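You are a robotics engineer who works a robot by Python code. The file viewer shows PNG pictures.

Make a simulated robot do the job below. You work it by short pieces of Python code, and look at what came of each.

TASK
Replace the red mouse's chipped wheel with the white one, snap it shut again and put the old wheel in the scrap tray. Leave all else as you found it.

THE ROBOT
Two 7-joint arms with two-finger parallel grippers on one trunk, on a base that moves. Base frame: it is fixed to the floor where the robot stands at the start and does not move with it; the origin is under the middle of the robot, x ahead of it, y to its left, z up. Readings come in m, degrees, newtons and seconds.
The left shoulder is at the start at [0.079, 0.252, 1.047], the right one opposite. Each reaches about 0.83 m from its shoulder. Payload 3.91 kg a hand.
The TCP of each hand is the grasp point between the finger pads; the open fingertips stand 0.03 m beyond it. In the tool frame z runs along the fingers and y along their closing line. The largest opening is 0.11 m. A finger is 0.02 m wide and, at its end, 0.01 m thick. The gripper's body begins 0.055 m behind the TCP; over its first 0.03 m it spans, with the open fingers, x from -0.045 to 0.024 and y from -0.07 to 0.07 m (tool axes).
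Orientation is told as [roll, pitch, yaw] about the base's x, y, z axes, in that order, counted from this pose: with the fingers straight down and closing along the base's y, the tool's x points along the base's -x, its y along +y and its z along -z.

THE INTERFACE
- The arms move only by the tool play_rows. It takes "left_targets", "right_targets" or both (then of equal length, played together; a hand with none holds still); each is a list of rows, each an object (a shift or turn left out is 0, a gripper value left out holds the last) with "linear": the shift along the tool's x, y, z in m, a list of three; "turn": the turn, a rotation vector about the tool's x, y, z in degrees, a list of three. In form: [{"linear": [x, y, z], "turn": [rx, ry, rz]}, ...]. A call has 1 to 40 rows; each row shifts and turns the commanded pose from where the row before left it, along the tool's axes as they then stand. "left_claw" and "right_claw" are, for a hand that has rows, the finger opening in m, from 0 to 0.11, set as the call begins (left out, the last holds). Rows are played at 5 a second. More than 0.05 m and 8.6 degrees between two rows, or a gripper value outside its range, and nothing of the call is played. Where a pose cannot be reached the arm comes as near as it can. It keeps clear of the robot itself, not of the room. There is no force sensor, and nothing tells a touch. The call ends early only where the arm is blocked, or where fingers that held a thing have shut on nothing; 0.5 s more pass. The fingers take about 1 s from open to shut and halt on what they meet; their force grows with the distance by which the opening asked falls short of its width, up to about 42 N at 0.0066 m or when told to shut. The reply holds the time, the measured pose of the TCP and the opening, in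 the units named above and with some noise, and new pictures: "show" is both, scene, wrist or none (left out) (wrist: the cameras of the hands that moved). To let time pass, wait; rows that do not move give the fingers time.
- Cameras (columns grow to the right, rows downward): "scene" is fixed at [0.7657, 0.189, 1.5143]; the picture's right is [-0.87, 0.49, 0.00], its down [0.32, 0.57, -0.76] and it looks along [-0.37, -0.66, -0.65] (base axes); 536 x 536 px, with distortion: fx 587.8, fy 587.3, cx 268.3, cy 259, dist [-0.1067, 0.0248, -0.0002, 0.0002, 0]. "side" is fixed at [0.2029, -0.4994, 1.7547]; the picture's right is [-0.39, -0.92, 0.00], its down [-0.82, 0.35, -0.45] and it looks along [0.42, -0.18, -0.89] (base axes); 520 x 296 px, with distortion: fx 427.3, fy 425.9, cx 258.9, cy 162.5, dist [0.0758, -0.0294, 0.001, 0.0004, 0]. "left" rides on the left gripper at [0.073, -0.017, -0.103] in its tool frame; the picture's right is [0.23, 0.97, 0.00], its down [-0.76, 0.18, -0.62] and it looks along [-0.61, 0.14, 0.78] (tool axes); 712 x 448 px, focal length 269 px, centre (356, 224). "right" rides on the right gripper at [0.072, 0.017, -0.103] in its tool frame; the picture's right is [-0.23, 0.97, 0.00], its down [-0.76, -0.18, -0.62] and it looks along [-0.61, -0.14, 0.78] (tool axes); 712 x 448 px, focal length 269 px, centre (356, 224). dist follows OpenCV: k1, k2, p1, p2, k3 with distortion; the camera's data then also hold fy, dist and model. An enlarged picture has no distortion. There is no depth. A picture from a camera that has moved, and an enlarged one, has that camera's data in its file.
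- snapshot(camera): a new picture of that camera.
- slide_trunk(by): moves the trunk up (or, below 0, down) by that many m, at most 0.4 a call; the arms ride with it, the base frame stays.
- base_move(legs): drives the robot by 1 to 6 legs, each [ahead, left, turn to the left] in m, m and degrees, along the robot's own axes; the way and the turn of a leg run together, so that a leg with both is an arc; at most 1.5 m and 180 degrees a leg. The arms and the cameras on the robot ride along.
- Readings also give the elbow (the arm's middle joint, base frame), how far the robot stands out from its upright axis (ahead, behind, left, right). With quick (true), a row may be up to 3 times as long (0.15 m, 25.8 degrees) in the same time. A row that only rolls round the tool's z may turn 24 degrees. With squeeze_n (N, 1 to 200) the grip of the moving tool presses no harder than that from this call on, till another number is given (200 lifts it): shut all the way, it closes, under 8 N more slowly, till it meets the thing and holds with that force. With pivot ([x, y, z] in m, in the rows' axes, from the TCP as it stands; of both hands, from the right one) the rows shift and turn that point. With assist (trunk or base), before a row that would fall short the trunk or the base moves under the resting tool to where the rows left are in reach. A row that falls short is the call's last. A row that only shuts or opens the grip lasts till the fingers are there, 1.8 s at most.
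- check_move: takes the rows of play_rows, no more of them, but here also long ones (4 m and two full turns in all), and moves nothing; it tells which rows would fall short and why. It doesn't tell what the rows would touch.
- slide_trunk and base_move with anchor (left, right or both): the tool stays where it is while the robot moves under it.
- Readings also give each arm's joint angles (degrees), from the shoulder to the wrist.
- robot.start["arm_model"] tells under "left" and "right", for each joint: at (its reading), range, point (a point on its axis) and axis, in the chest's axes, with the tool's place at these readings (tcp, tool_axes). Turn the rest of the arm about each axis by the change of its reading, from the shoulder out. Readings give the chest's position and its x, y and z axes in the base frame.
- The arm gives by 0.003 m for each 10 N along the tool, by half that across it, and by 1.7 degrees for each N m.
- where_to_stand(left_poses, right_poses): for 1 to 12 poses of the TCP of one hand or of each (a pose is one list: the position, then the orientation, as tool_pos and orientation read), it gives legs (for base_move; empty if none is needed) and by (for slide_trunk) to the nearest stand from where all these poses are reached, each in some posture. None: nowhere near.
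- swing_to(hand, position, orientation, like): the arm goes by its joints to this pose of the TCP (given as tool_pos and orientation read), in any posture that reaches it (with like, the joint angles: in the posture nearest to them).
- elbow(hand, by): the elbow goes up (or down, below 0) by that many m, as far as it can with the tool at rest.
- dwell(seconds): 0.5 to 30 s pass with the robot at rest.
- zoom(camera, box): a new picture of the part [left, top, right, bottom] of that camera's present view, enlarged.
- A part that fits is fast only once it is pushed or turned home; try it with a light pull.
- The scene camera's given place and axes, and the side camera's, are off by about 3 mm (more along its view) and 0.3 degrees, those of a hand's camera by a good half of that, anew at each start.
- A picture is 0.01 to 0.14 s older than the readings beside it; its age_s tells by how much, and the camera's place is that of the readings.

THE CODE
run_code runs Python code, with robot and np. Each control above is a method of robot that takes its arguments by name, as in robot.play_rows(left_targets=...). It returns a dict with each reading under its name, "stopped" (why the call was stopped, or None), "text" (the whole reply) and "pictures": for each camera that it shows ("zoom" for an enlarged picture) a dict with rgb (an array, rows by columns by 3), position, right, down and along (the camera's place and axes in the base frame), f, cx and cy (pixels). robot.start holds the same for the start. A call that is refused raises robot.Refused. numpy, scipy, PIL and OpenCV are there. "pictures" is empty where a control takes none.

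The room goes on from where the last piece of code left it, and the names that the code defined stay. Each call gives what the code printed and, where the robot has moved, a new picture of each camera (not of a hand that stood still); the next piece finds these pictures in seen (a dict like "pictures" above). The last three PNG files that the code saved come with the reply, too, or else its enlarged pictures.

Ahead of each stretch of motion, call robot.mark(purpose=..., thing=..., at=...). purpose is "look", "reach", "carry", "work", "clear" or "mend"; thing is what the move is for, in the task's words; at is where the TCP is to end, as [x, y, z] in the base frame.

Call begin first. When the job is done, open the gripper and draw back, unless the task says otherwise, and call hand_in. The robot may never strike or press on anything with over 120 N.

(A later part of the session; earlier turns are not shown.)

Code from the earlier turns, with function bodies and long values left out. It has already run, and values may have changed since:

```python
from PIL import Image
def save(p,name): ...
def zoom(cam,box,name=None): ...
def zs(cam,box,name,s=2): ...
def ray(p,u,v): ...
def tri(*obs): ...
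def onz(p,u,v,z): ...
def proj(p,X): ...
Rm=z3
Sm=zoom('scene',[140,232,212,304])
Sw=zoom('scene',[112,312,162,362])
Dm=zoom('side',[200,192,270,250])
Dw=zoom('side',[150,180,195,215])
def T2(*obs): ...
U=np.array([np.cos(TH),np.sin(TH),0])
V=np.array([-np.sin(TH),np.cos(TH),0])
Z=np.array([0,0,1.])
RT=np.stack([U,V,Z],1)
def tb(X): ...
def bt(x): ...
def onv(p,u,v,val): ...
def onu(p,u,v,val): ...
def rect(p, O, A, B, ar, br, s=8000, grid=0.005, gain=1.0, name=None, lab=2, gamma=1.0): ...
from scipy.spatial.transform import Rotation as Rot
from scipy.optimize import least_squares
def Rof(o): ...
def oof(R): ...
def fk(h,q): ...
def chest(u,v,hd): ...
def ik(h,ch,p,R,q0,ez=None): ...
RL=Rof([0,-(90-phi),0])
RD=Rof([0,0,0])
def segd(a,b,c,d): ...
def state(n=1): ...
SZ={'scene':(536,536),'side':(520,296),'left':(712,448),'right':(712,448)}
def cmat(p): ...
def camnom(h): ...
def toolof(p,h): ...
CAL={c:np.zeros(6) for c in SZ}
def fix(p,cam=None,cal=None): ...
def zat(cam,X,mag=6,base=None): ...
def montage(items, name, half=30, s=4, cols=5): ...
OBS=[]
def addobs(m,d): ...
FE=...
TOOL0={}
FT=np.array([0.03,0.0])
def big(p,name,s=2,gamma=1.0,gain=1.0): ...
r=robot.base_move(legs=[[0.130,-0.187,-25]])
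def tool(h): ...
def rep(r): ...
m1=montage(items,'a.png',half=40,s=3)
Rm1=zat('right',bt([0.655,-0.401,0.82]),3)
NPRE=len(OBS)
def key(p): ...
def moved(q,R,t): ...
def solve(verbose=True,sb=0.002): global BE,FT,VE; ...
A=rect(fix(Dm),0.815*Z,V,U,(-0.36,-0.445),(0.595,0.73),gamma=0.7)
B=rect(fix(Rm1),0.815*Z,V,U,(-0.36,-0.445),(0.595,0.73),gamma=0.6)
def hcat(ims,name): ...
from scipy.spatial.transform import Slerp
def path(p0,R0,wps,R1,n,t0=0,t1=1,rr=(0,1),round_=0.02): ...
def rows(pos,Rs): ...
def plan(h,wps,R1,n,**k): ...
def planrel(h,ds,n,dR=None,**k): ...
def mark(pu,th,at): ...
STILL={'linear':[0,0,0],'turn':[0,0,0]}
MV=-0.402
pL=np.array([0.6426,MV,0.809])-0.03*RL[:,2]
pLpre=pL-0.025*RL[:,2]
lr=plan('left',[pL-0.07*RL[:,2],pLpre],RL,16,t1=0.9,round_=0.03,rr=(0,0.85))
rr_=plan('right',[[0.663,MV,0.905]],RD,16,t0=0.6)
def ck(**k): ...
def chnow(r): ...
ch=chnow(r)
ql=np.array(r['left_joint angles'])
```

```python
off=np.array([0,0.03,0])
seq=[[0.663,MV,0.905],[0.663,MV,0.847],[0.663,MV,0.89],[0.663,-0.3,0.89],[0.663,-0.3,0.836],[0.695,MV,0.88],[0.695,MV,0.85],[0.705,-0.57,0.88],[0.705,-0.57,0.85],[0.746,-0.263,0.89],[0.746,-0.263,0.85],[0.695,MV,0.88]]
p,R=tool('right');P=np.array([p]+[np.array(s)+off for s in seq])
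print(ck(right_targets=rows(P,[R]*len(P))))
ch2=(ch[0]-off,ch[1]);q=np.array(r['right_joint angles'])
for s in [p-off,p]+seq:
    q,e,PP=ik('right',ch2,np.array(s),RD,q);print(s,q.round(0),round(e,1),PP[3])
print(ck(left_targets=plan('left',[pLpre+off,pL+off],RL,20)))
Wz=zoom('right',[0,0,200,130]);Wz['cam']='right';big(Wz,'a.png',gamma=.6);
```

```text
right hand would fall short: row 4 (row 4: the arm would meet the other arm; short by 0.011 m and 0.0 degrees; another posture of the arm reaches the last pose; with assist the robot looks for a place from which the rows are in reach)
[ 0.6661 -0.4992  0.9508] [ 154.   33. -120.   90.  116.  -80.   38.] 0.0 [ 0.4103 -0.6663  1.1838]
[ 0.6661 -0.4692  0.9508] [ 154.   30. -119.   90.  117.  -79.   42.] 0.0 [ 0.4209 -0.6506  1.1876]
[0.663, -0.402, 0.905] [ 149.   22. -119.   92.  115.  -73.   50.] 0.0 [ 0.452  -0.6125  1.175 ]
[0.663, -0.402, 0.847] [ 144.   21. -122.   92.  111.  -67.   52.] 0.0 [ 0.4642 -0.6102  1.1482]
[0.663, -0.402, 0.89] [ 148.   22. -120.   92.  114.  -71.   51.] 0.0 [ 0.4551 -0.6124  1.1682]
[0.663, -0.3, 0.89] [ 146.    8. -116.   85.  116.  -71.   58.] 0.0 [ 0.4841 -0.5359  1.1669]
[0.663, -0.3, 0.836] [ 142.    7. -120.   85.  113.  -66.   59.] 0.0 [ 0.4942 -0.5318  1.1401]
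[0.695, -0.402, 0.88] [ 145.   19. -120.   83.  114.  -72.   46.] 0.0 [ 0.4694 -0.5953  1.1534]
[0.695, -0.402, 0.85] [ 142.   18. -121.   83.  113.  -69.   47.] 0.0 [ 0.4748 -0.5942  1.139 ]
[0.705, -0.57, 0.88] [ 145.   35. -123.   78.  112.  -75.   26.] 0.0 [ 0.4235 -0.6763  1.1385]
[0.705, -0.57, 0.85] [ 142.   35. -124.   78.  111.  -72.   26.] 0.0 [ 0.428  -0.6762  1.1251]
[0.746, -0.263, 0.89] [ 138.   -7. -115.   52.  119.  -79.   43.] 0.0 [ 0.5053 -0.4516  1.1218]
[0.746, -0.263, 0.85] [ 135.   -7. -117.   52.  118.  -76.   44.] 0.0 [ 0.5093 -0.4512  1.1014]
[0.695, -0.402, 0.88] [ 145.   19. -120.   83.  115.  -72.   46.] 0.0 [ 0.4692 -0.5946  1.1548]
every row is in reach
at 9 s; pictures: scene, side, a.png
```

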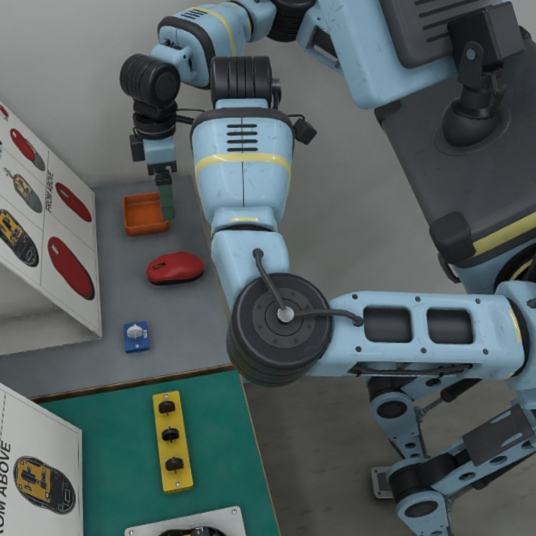

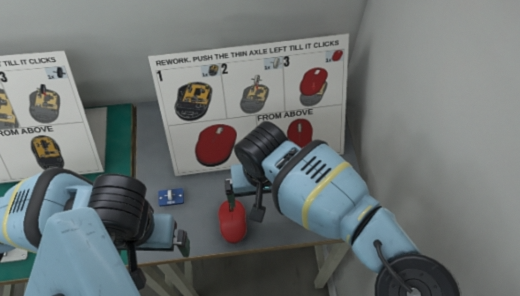

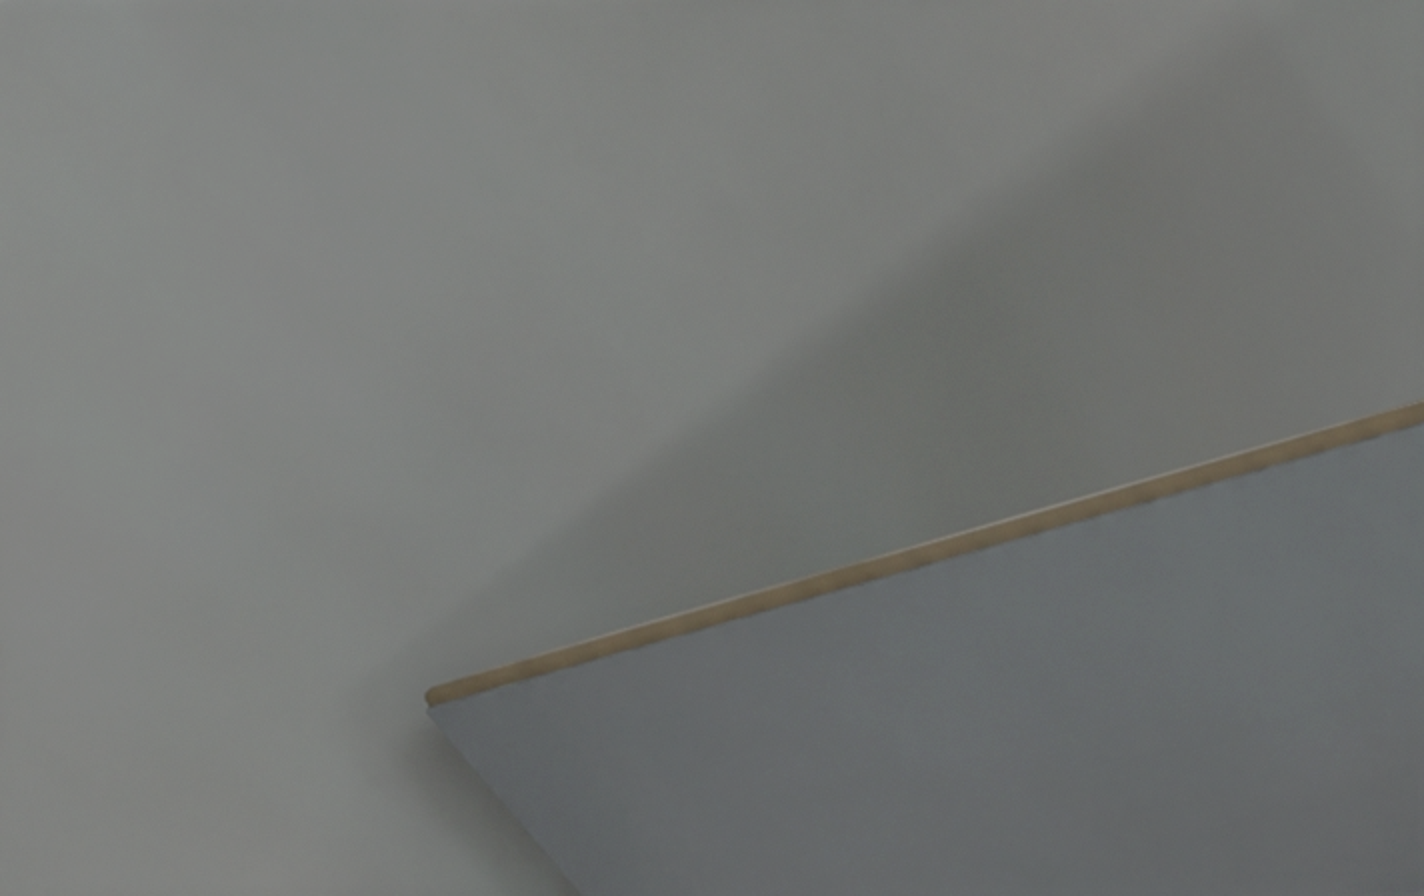

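```python
off=np.array([0.008,0.028,0]);pLpre=pL-0.04*RL[:,2]
lr=plan('left',[pLpre+off],RL,16,t1=0.9)
rr_=plan('right',[np.array([0.663,MV,0.90])+off],RD,16,t0=0.55)
c=ck(left_targets=lr,right_targets=rr_);print(c)
if c.startswith('every'):
    mark('reach','red mouse',pLpre)
    r=robot.play_rows(left_targets=lr,right_targets=rr_,left_claw=0.076,right_claw=0.074);rep(r)
    if r['stopped'] is None and tb(r['right_elbow'])[1]>-0.61:
        r=robot.base_move(legs=[[-0.0035,-0.029,0]]);rep(r)
```

```text
every row is in reach
stopped None t 13.0
left [ 0.5973 -0.3753  0.8532] [  0.38 -50.12  -0.58] w 0.0758 read [ 0.5971 -0.3756  0.8533] q [125.5, -13.8, -104.2, 93.6, -133.0, 99.1, -62.1] elb [ 0.556 -0.096  1.054]
right [ 0.6704 -0.3764  0.8989] [0.06 0.06 0.29] w 0.0741 read [ 0.6718 -0.3744  0.9   ] q [146.0, 23.0, -115.5, 89.7, 111.9, -75.1, 49.9] elb [ 0.459 -0.585  1.16 ]
stopped None t 15.2
left [ 0.5891 -0.4031  0.8538] [  0.18 -50.08  -0.43] w 0.0758 read [ 0.5888 -0.4049  0.8532] q [115.2, -12.0, -96.3, 93.6, -144.4, 106.2, -70.4] elb [ 0.546 -0.111  1.001]
right [ 0.6641 -0.4029  0.901 ] [0.1  0.12 0.12] w 0.0741 read [ 0.6629 -0.4026  0.9   ] q [145.8, 23.0, -115.5, 89.6, 111.9, -75.0, 49.8] elb [ 0.451 -0.614  1.16 ]
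at 15 s; pictures: scene, right, left, side
```

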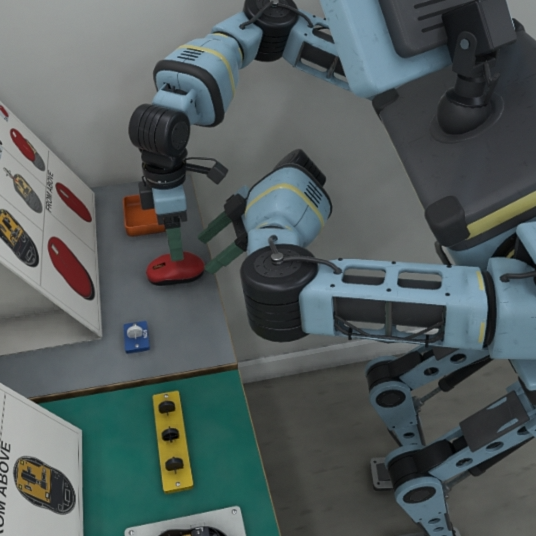

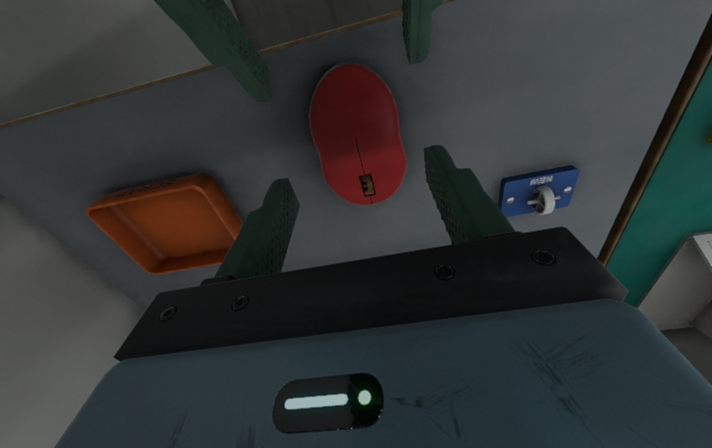

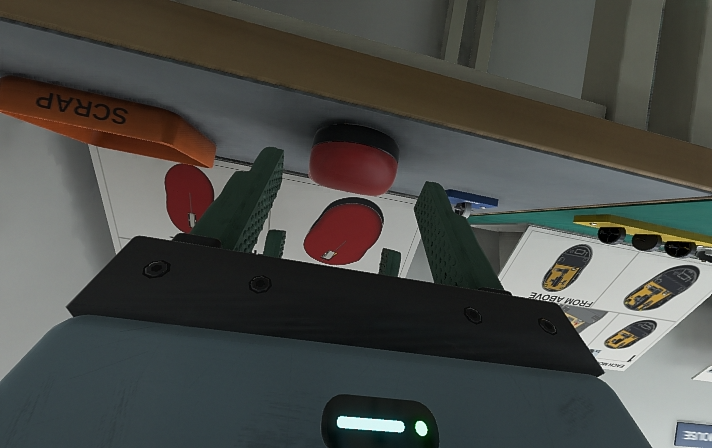

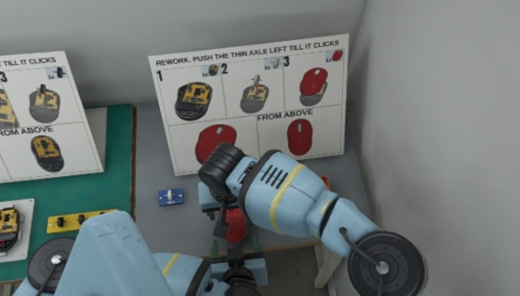

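```python
lst=[('right',f) for f in ['screwL','screwR','line','FL','FR','BL','BR']]
items=[(f,zat(c,FE[f]),FE[f]) for c,f in lst]
m1=montage(items,'a.png',half=60,s=2,cols=4)
Lm=zat('left',bt([0.635,MV,0.815]),4)
rect(fix(Lm),0.649*U,V,Z,(-0.35,-0.455),(0.785,0.85),s=12000,name='b.png',gamma=0.55)
Sx=zat('scene',bt([0.64,MV,0.83]),4);big(Sx,'c.png',gamma=.7);
```

```text
at 15 s; pictures: a.png, b.png, c.png
```

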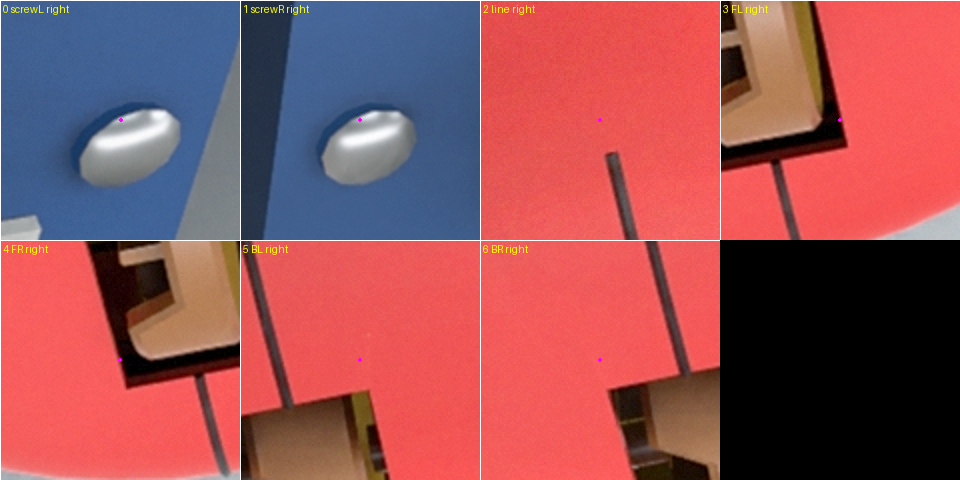

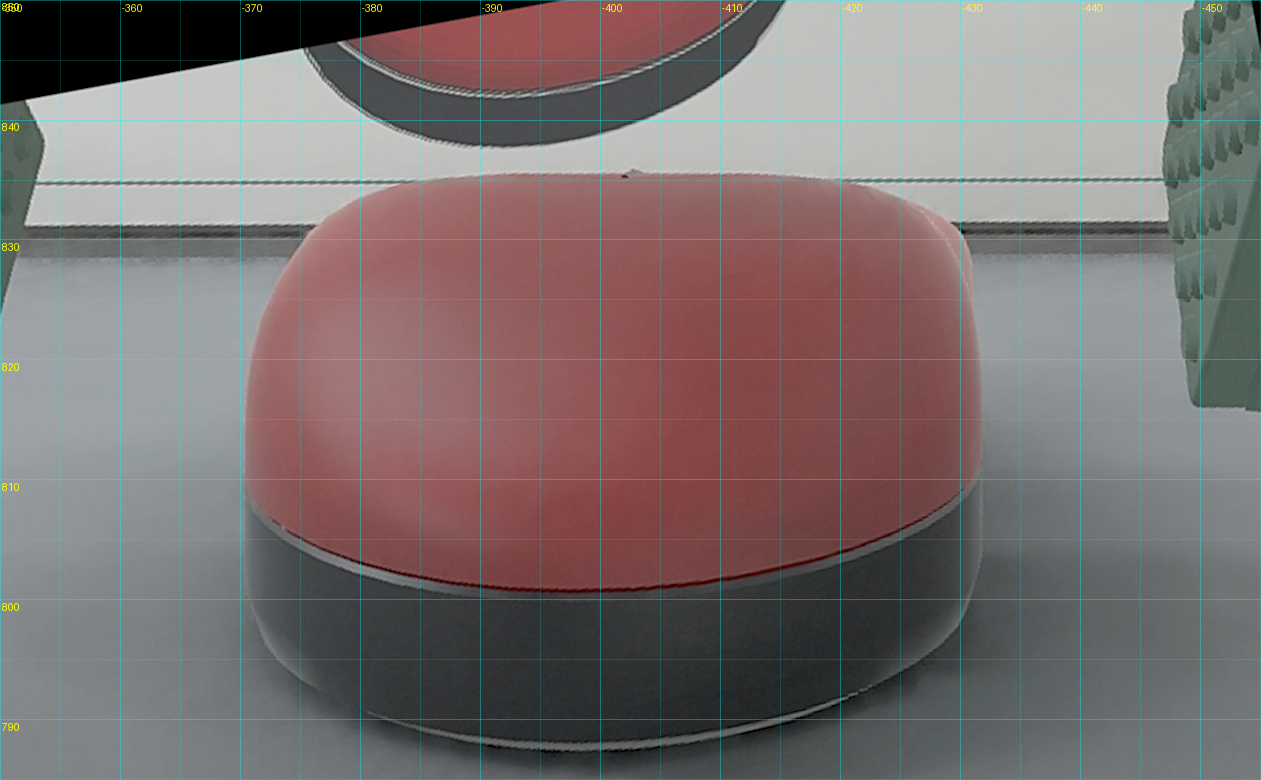

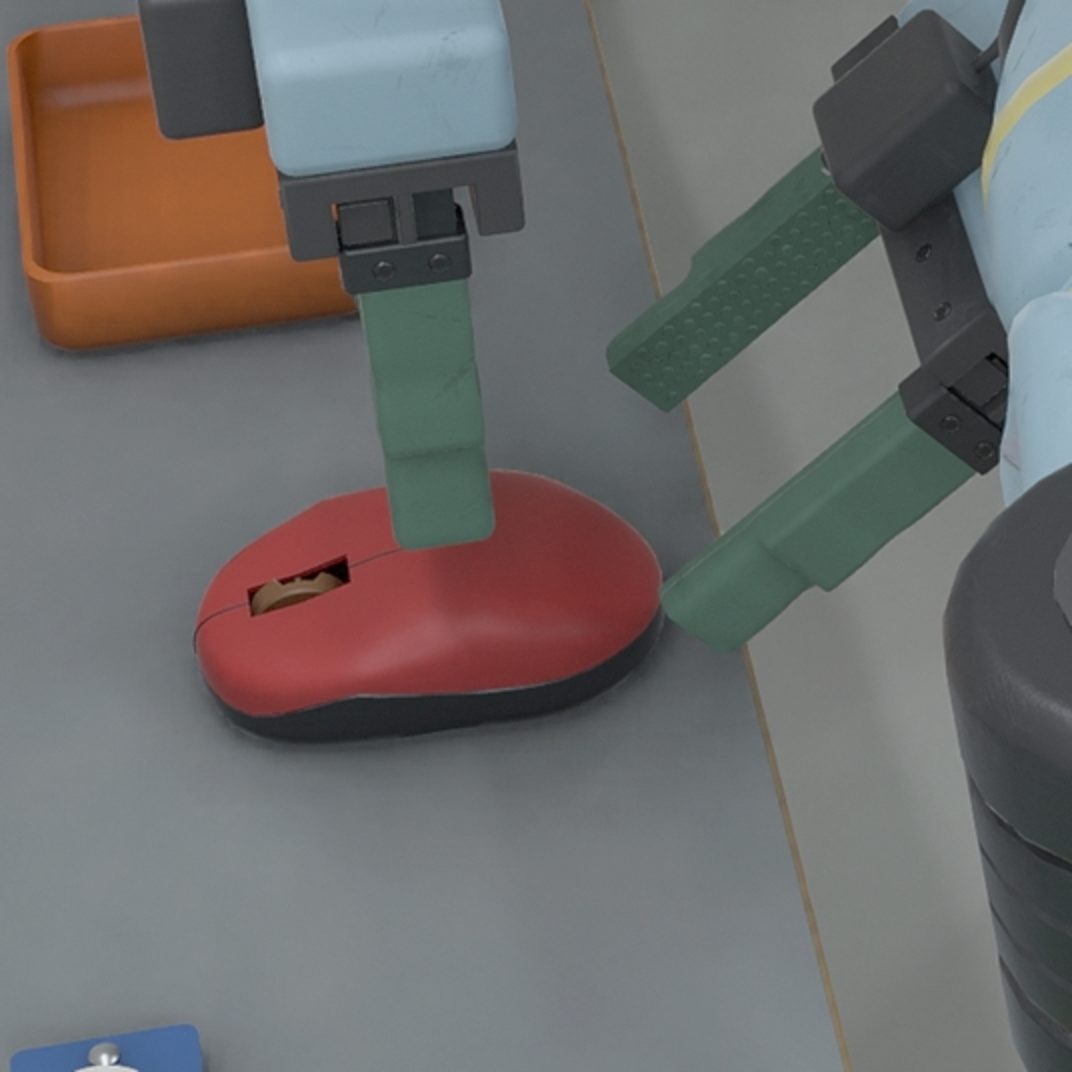

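```python
addobs(m1,{0:(129,147),1:(368,147),2:(612,153),3:(847,146),4:(127,388),5:(369,390),6:(607,390)})
def solve(verbose=True,sv=0.0008):
    global FT,VE
    cams=list(SZ);fs=sorted({o[0] for o in OBS if isinstance(o[0],str)})
    ks=sorted({key(o[1]) for o in OBS if o[1]['cam'] in('left','right')})
    sg=np.concatenate([[.003,.003,.006]+[np.radians(.3)]*3 if c in('scene','side') else [.0018,.0018,.003]+[np.radians(.18)]*3 for c in cams])
    n0=26+3*len(fs)
    def un(x): return {c:x[6*i:6*i+6] for i,c in enumerate(cams)},x[24:26],{f:x[26+3*i:29+3*i] for i,f in enumerate(fs)},{k:x[n0+6*i:n0+6*i+6] for i,k in enumerate(ks)}
    def f(x):
        cal,ft,F,E=un(x);r=[]
        for i,(lab,p,u,v) in enumerate(OBS):
            q=fix(p,cal=cal);hand=p['cam'] in('left','right')
            if isinstance(lab,str):
                X=F[lab]
                if hand:
                    e=E[key(p)];o=q['position']+e[:3];q=moved(q,Rot.from_rotvec(e[3:]).as_matrix(),0);q['position']=o
            else:
                X=np.array(lab);tp,tR=min(TOOL0.values(),key=lambda t:np.linalg.norm(t[0]-X))
                l=(X-tp)@tR;l[2]=ft[0];l[1]+=np.sign(l[1])*ft[1];X=tp+tR@l
            dist=np.linalg.norm(X-p['position']);s=np.hypot(0.7,p['f']*(0.0002 if hand or isinstance(lab,str) else 0.001)/dist)
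            r.append((proj(q,X)-[u,v])/s)
        return np.concatenate(r+[x[:24]/sg,(ft-[.03,.0003])/[.0004,.0004],x[n0:]/np.tile([sv]*3+[0.001]*3,len(ks))])
    x0=np.concatenate([CAL[c] for c in cams]+[FT]+[FE[k] for k in fs]+[np.zeros(6*len(ks))])
    s=least_squares(f,x0,x_scale=1e-3,max_nfev=6);cal,FT,F,VE=un(s.x);CAL.update(cal);FE.update(F)
    sd=np.sqrt(np.diag(np.linalg.inv(s.jac.T@s.jac)))
    if verbose:
        print('cost',s.cost,'FT',FT,'res',[(o[0] if isinstance(o[0],str) else 'tip',o[1]['cam'],round(float(e),1)) for o,e in zip(OBS,np.linalg.norm(s.fun[:2*len(OBS)].reshape(-1,2),axis=1)) if e>1.2])
        for c in cams:print(c,(cal[c][:3]*1000).round(1),np.degrees(cal[c][3:]).round(2))
        for i,k in enumerate(fs):print(k,tb(F[k]),(sd[26+3*i:29+3*i]*1000).round(2))
        for k,v in VE.items():print(k[0],tb(k[1:]),tb(v[:3]*1000).round(1),np.degrees(tb(v[3:])).round(2))
solve()
tp,tR=tool('left');items=[]
for y in(-1,1):
    z=zat('right',bt(tp+tR@[0,y*.0387,.03]))
    for x in(-.01,.01):items.append(('L%d %g'%(y,x),z,bt(tp+tR@[x,y*.0387,.03])))
z=zat('scene',bt(tp+tR@[0,-.0387,.03]))
for x in(-.01,.01):items.append(('L-1 %g'%x,z,bt(tp+tR@[x,-.0387,.03])))
m2=montage(items,'a.png',half=60,s=2,cols=4);it2=items
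```

```text
cost 17.243690196584915 FT [0.0299 0.001 ] res [('tip', 'right', 1.2)]
scene [-0.2  2.  -4.1] [-0.05  0.25  0.06]
side [-0.  -0.1  3.7] [ 0.01 -0.19  0.03]
left [ 1.1 -1.5  0.7] [-0.1   0.08 -0.22]
right [-0.7  0.4 -1.8] [-0.07 -0.04  0.03]
BL [ 0.6826 -0.3968  0.8291] [0.5  0.49 0.86]
BR [ 0.6826 -0.4066  0.8291] [0.5  0.5  0.87]
FL [ 0.7053 -0.3969  0.8232] [0.53 0.51 0.88]
FR [ 0.7053 -0.4067  0.8231] [0.53 0.52 0.88]
corL [ 0.5988 -0.1788  0.7992] [0.46 0.42 0.81]
corR [ 0.5973 -0.724   0.8   ] [0.6  1.15 1.22]
line [ 0.6523 -0.4016  0.8348] [0.47 0.48 0.85]
plate [0.648  0.0604 0.8062] [0.63 0.51 0.91]
screwL [ 0.7464 -0.239   0.8092] [0.58 0.48 0.83]
screwR [ 0.7462 -0.2851  0.8094] [0.57 0.48 0.83]
yelL [0.7119 0.0093 0.8094] [0.66 0.49 0.91]
yelR [ 0.7115 -0.1329  0.8093] [0.58 0.46 0.85]
left [0.3545 0.066  1.1278] [ 0.1 -0.  -0.3] [ 0.01 -0.01  0.  ]
left [ 0.4908 -0.2651  1.1278] [-0.3  0.   0.4] [-0.    0.    0.01]
right [ 0.3865 -0.384   1.0808] [ 0.6 -0.3  0.2] [-0.03 -0.02 -0.05]
right [ 0.5937 -0.4525  1.0543] [-0.1  0.2 -0. ] [ 0.03 -0.    0.03]
right [ 0.5917 -0.3864  1.0045] [-1.4  0.  -0.9] [-0.01  0.04  0.02]
right [ 0.5271 -0.0615  1.0535] [0.9 0.  0.2] [ 0.01 -0.02  0.  ]
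at 15 s; pictures: a.png
```

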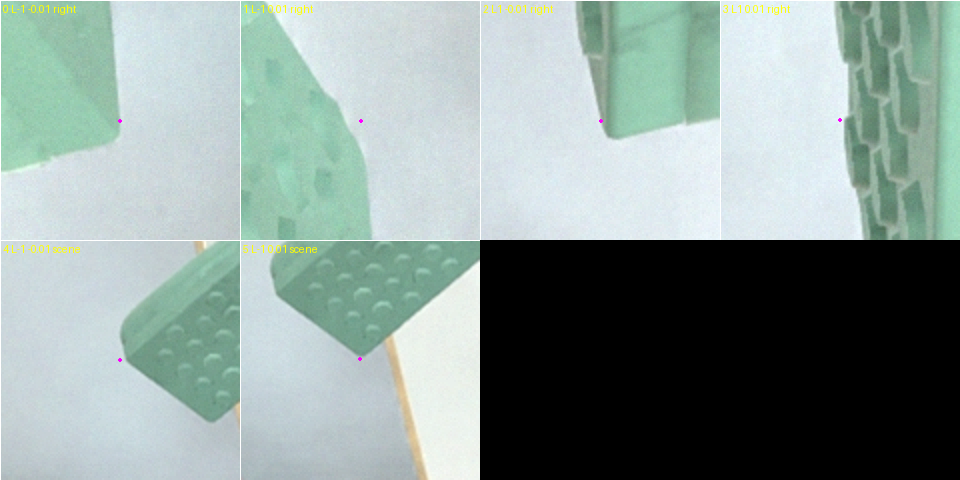

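```python
MV=-0.4017
lr=planrel('left',[[0.031,0.0019,-0.0255]],8,dR=[-0.18,0,0.4],t1=0.8)
rr_=planrel('right',[[0.0008,0.0012,-0.0533]],8,dR=[-0.08,-0.12,-0.14])
c=ck(left_targets=lr,right_targets=rr_);print(c)
if c.startswith('every'):
    mark('reach','red mouse',pL)
    r=robot.play_rows(left_targets=lr,right_targets=rr_);rep(r)
    if r['stopped'] is None:
        r=robot.play_rows(left_targets=[STILL],left_claw=0.0,squeeze_n=20);rep(r)
    Sx=zat('scene',bt([0.66,MV,0.815]),7);big(Sx,'a.png',gamma=.7)
    Rx=zat('right',bt([0.66,MV,0.815]),2.5);big(Rx,'b.png',gamma=.6)
    Lx=zat('left',bt([0.645,MV,0.815]),3.5);big(Lx,'c.png',gamma=.6)
```

```text
every row is in reach
stopped None t 17.1
left [ 0.6204 -0.402   0.8284] [  0.21 -50.14   0.03] w 0.0758 read [ 0.6204 -0.4008  0.8267] q [119.2, -11.7, -103.5, 88.8, -140.0, 97.1, -67.2] elb [ 0.552 -0.111  1.015]
right [ 0.663 -0.401  0.847] [0.07 0.14 0.17] w 0.0741 read [ 0.6637 -0.4007  0.8464] q [140.9, 22.2, -117.5, 89.8, 107.6, -70.3, 51.3] elb [ 0.457 -0.615  1.131]
stopped None t 18.5
left [ 0.6203 -0.402   0.8284] [  0.17 -50.14   0.02] w 0.0591 read [ 0.6204 -0.4008  0.8267] q [119.2, -11.7, -103.5, 88.8, -140.0, 97.1, -67.2] elb [ 0.552 -0.111  1.015]
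right [ 0.663  -0.4012  0.8471] [0.09 0.13 0.15] w 0.0741 read [ 0.6637 -0.4008  0.8465] q [140.9, 22.3, -117.5, 89.8, 107.6, -70.3, 51.3] elb [ 0.457 -0.615  1.131]
at 19 s; pictures: scene, right, left, side, a.png, b.png, c.png
```

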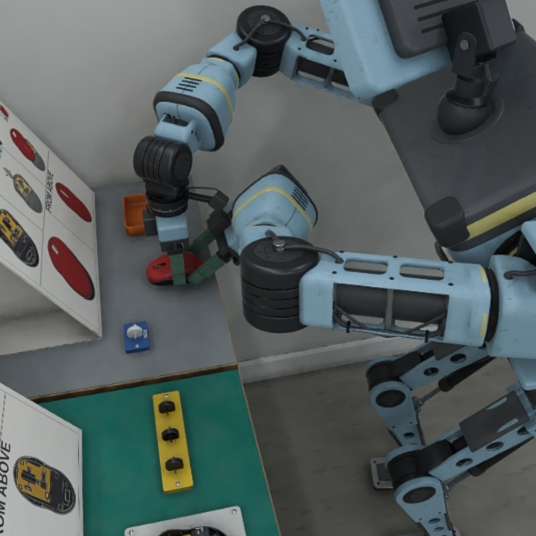

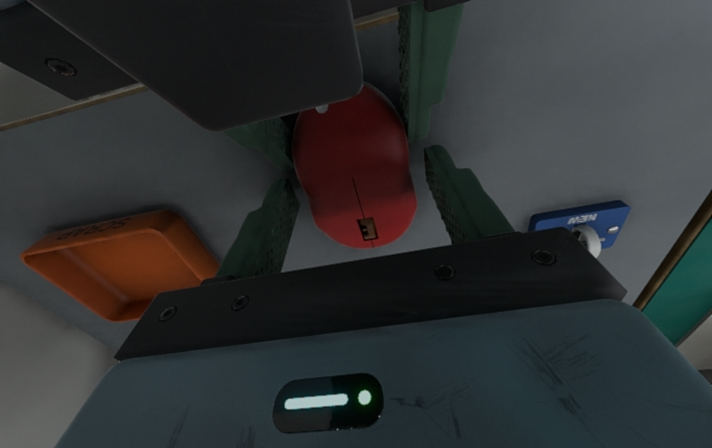

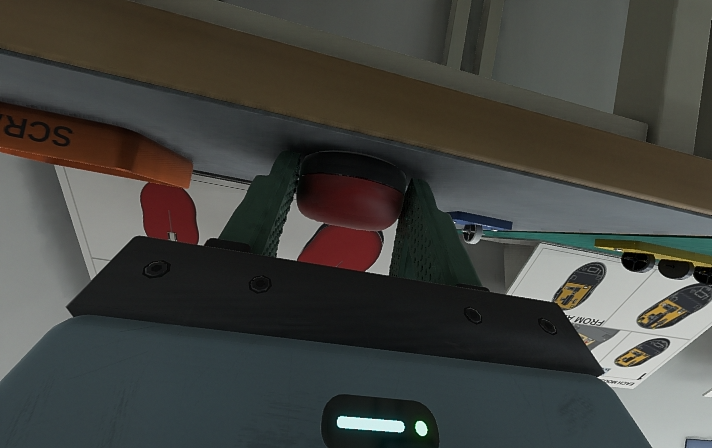

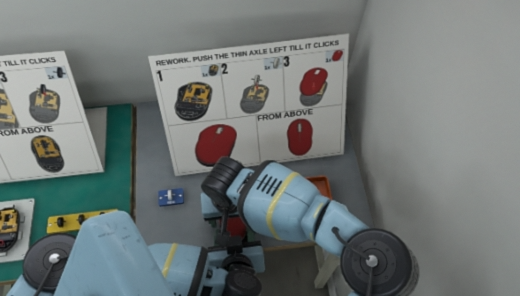

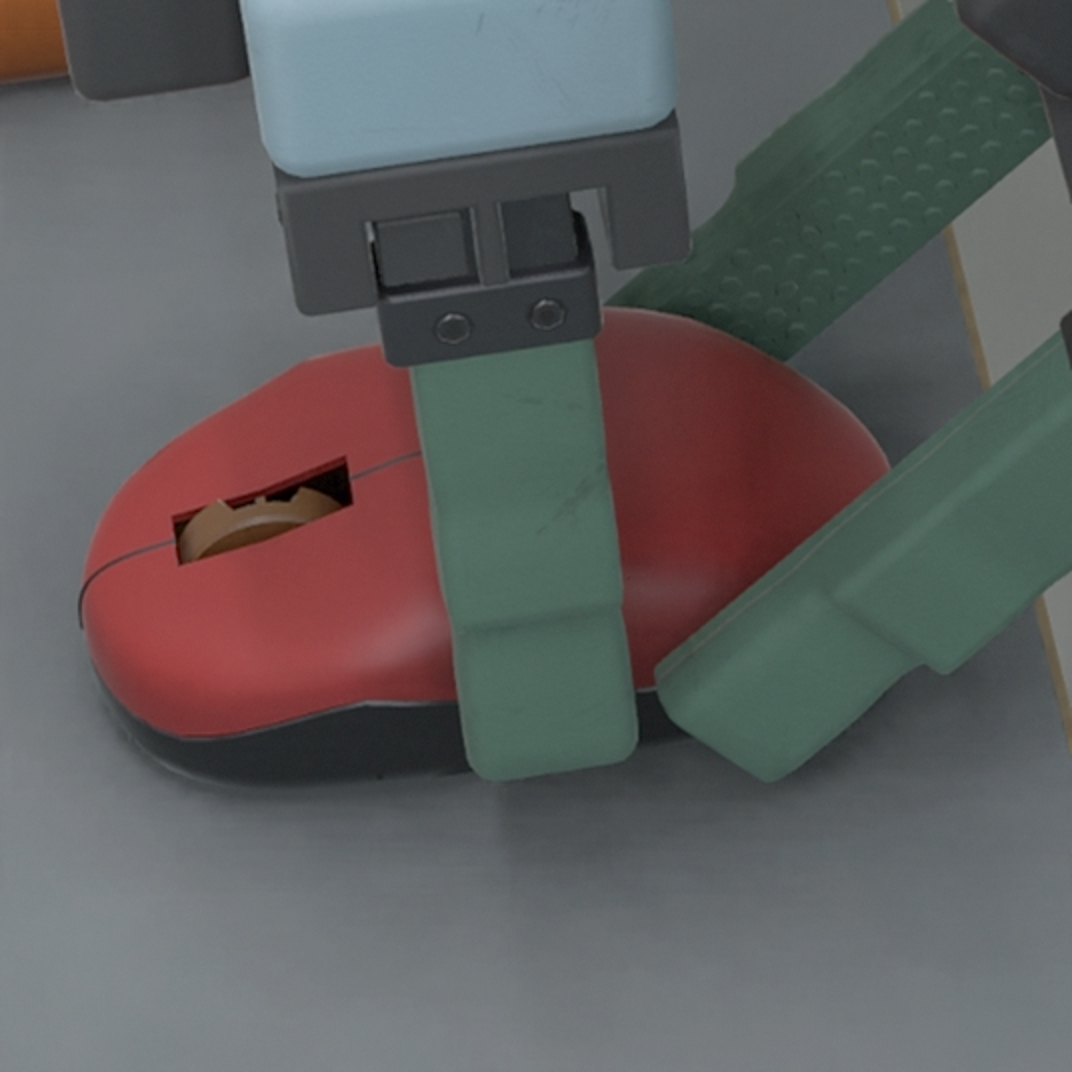

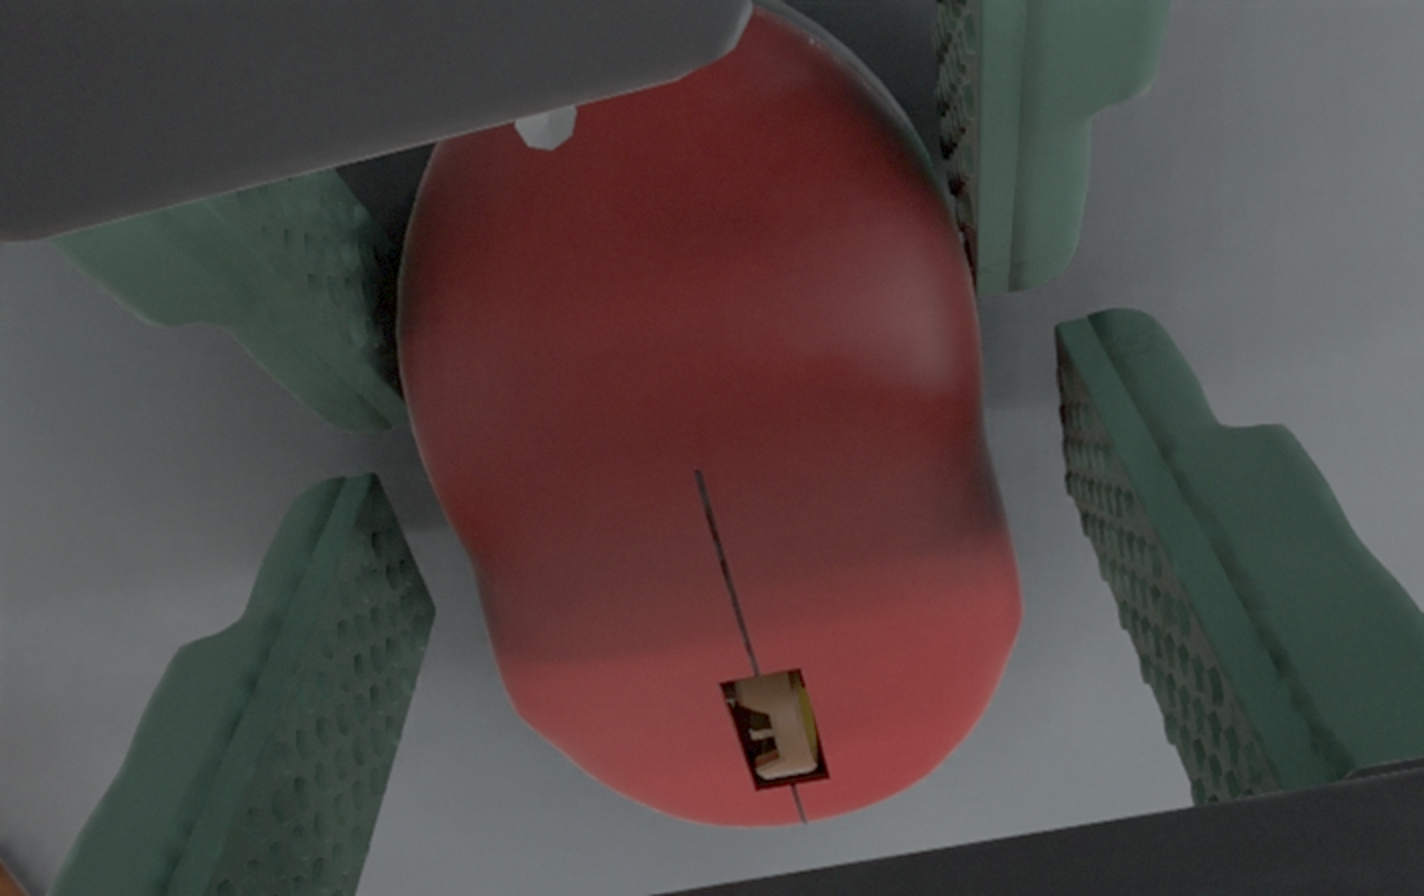

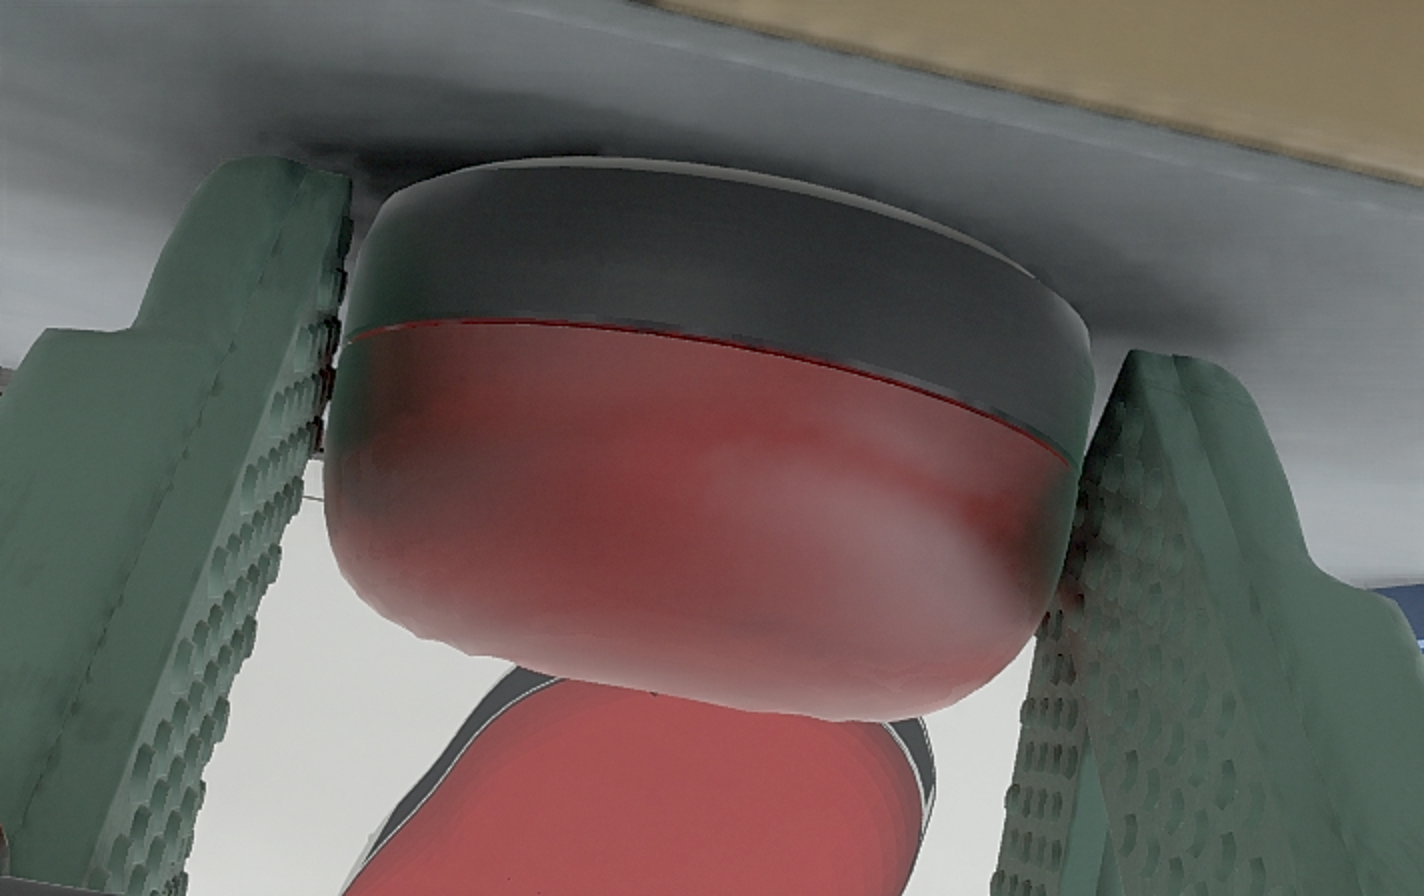

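```python
def zb(cam,box):
    p=zoom(cam,box);p['cam']=cam;return p
BOXL=[292,150,411,225];BOXS=[140,232,212,304];BOXR=[300,170,419,245]
REF0={'L':zb('left',BOXL),'S':zb('scene',BOXS),'R':zb('right',BOXR)}
mark('reach','red shell of the mouse',[0.6635,MV,0.8468])
r=robot.play_rows(right_targets=[STILL],right_claw=0.0,squeeze_n=35);rep(r)
REF1={'L':zb('left',BOXL),'S':zb('scene',BOXS),'R':zb('right',BOXR),'R2':zb('right',[220,80,500,256]),'pose':tool('right'),'q':r['right_joint angles']}
big(REF1['S'],'a.png',gamma=.7);big(REF1['R2'],'b.png',gamma=.6);
```

```text
stopped None t 19.5
left [ 0.6203 -0.4019  0.8284] [  0.19 -50.14   0.04] w 0.0588 read [ 0.6204 -0.4008  0.8267] q [119.2, -11.7, -103.5, 88.8, -140.0, 97.1, -67.2] elb [ 0.552 -0.111  1.015]
right [ 0.6631 -0.4013  0.847 ] [0.04 0.12 0.16] w 0.0601 read [ 0.6637 -0.401   0.8465] q [140.9, 22.3, -117.5, 89.8, 107.6, -70.4, 51.3] elb [ 0.457 -0.615  1.131]
at 20 s; pictures: scene, right, side, a.png, b.png
```

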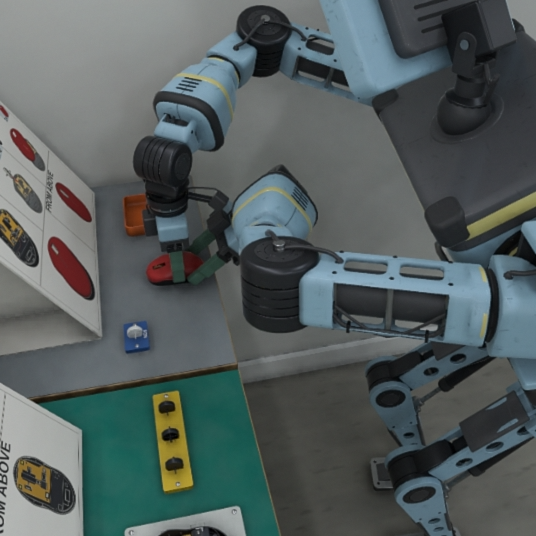

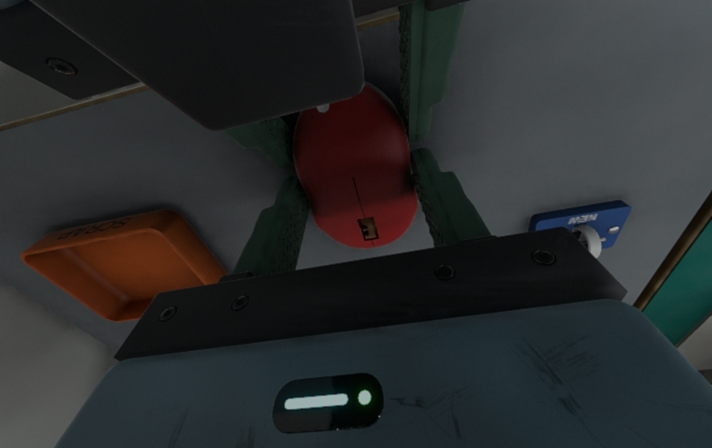

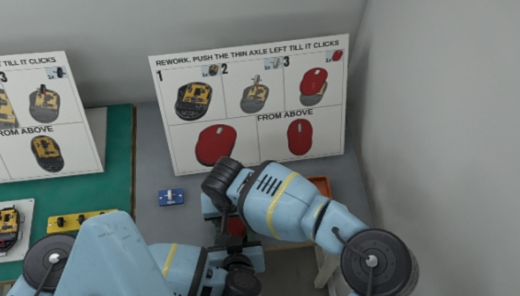

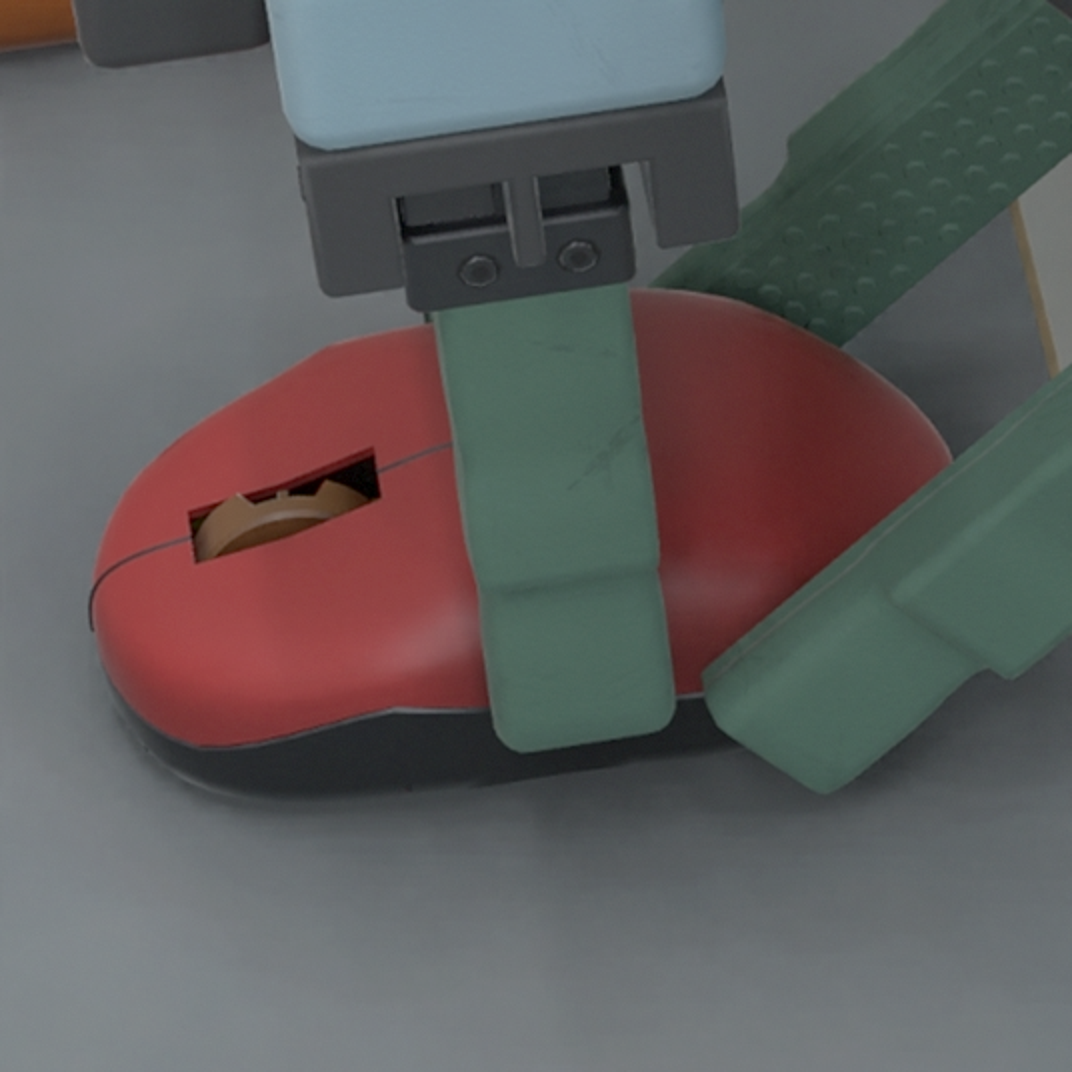

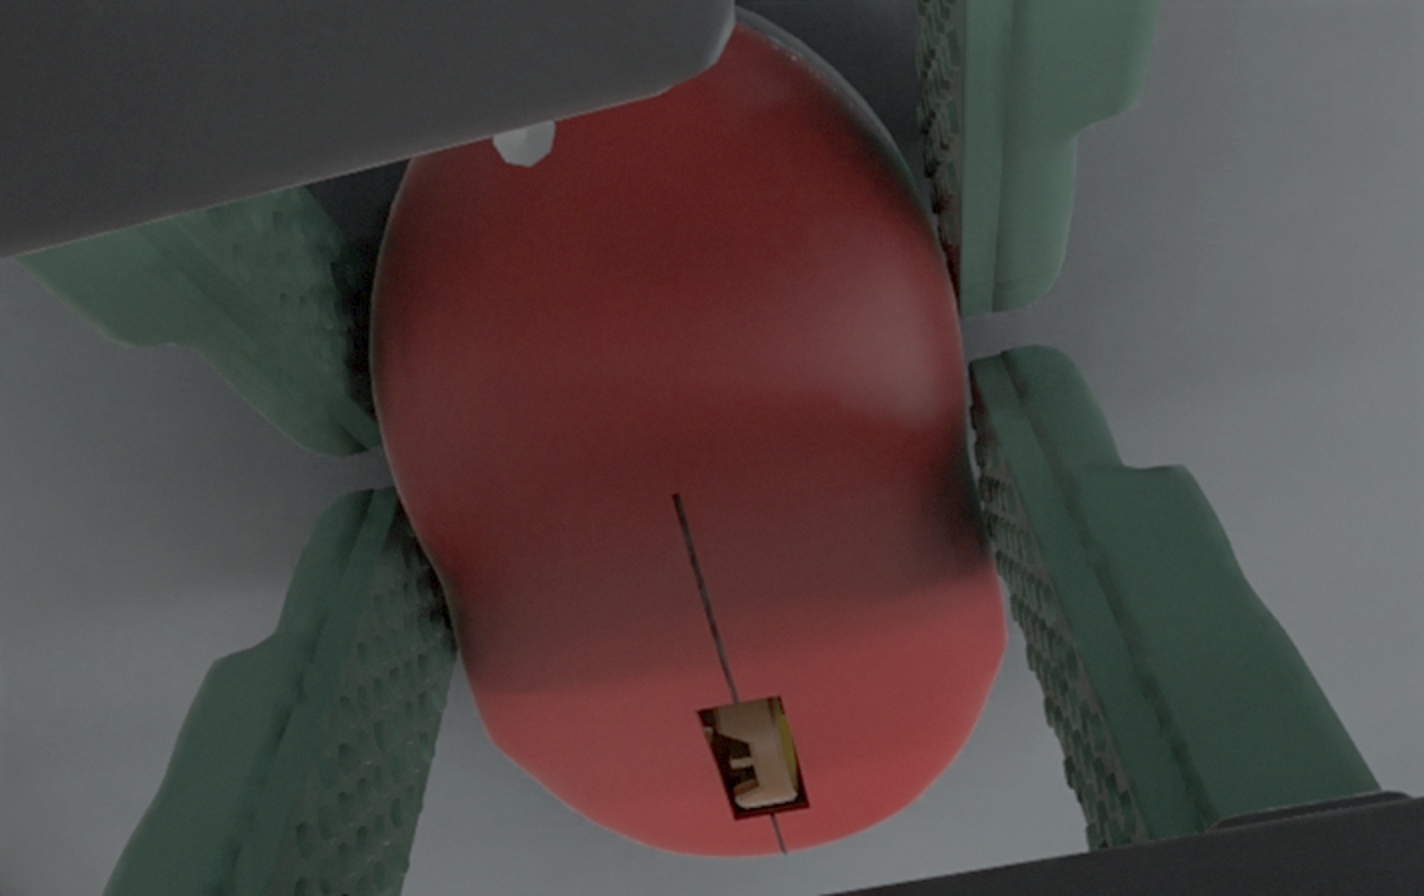

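```python
CMD={'p':np.array([0.6633,-0.4013,0.8468]),'R':Rof([0.04,0.1,0.12])}
SH0=CMD['p'].copy();RS0=CMD['R'].copy()
def go(wps,n,R1=None,claw=None,check=True,tail=0,**k):
    pk={a:k.pop(a) for a in('round_','rr','t0','t1') if a in k}
    pos,Rs=path(CMD['p'],CMD['R'],wps,R1,n,**pk);rw=rows(pos,Rs)+[STILL]*tail
    if check:
        c=ck(right_targets=rw)
        if not c.startswith('every'): raise RuntimeError(c)
    if claw is not None:k['right_claw']=claw
    r=robot.play_rows(right_targets=rw,**k);CMD['p'],CMD['R']=pos[-1],Rs[-1];rep(r);print('cmd',CMD['p'],oof(CMD['R']).round(2));return r
mark('work','red shell of the mouse',SH0+[0,0,0.012])
r=go([SH0+[0,0,0.012]],8)
A={'L':zb('left',BOXL),'S':zb('scene',BOXS),'R2':zb('right',[220,80,500,256])}
big(A['S'],'a.png',gamma=.7);big(A['R2'],'b.png',gamma=.6);big(A['L'],'c.png',s=1,gamma=.6);
```

```text
stopped None t 21.5
left [ 0.621  -0.4022  0.8322] [  0.17 -50.97   0.06] w 0.0592 read [ 0.6208 -0.4017  0.8323] q [119.6, -11.8, -103.4, 89.1, -140.4, 97.6, -66.9] elb [ 0.551 -0.113  1.021]
right [ 0.6625 -0.4016  0.8554] [0.06 0.22 0.31] w 0.06 read [ 0.6635 -0.4023  0.8571] q [141.6, 22.6, -116.8, 90.0, 108.1, -71.4, 51.1] elb [ 0.461 -0.614  1.135]
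cmd [ 0.6633 -0.4013  0.8588] [0.04 0.1  0.12]
at 22 s; pictures: scene, right, left, side, a.png, b.png, c.png
```

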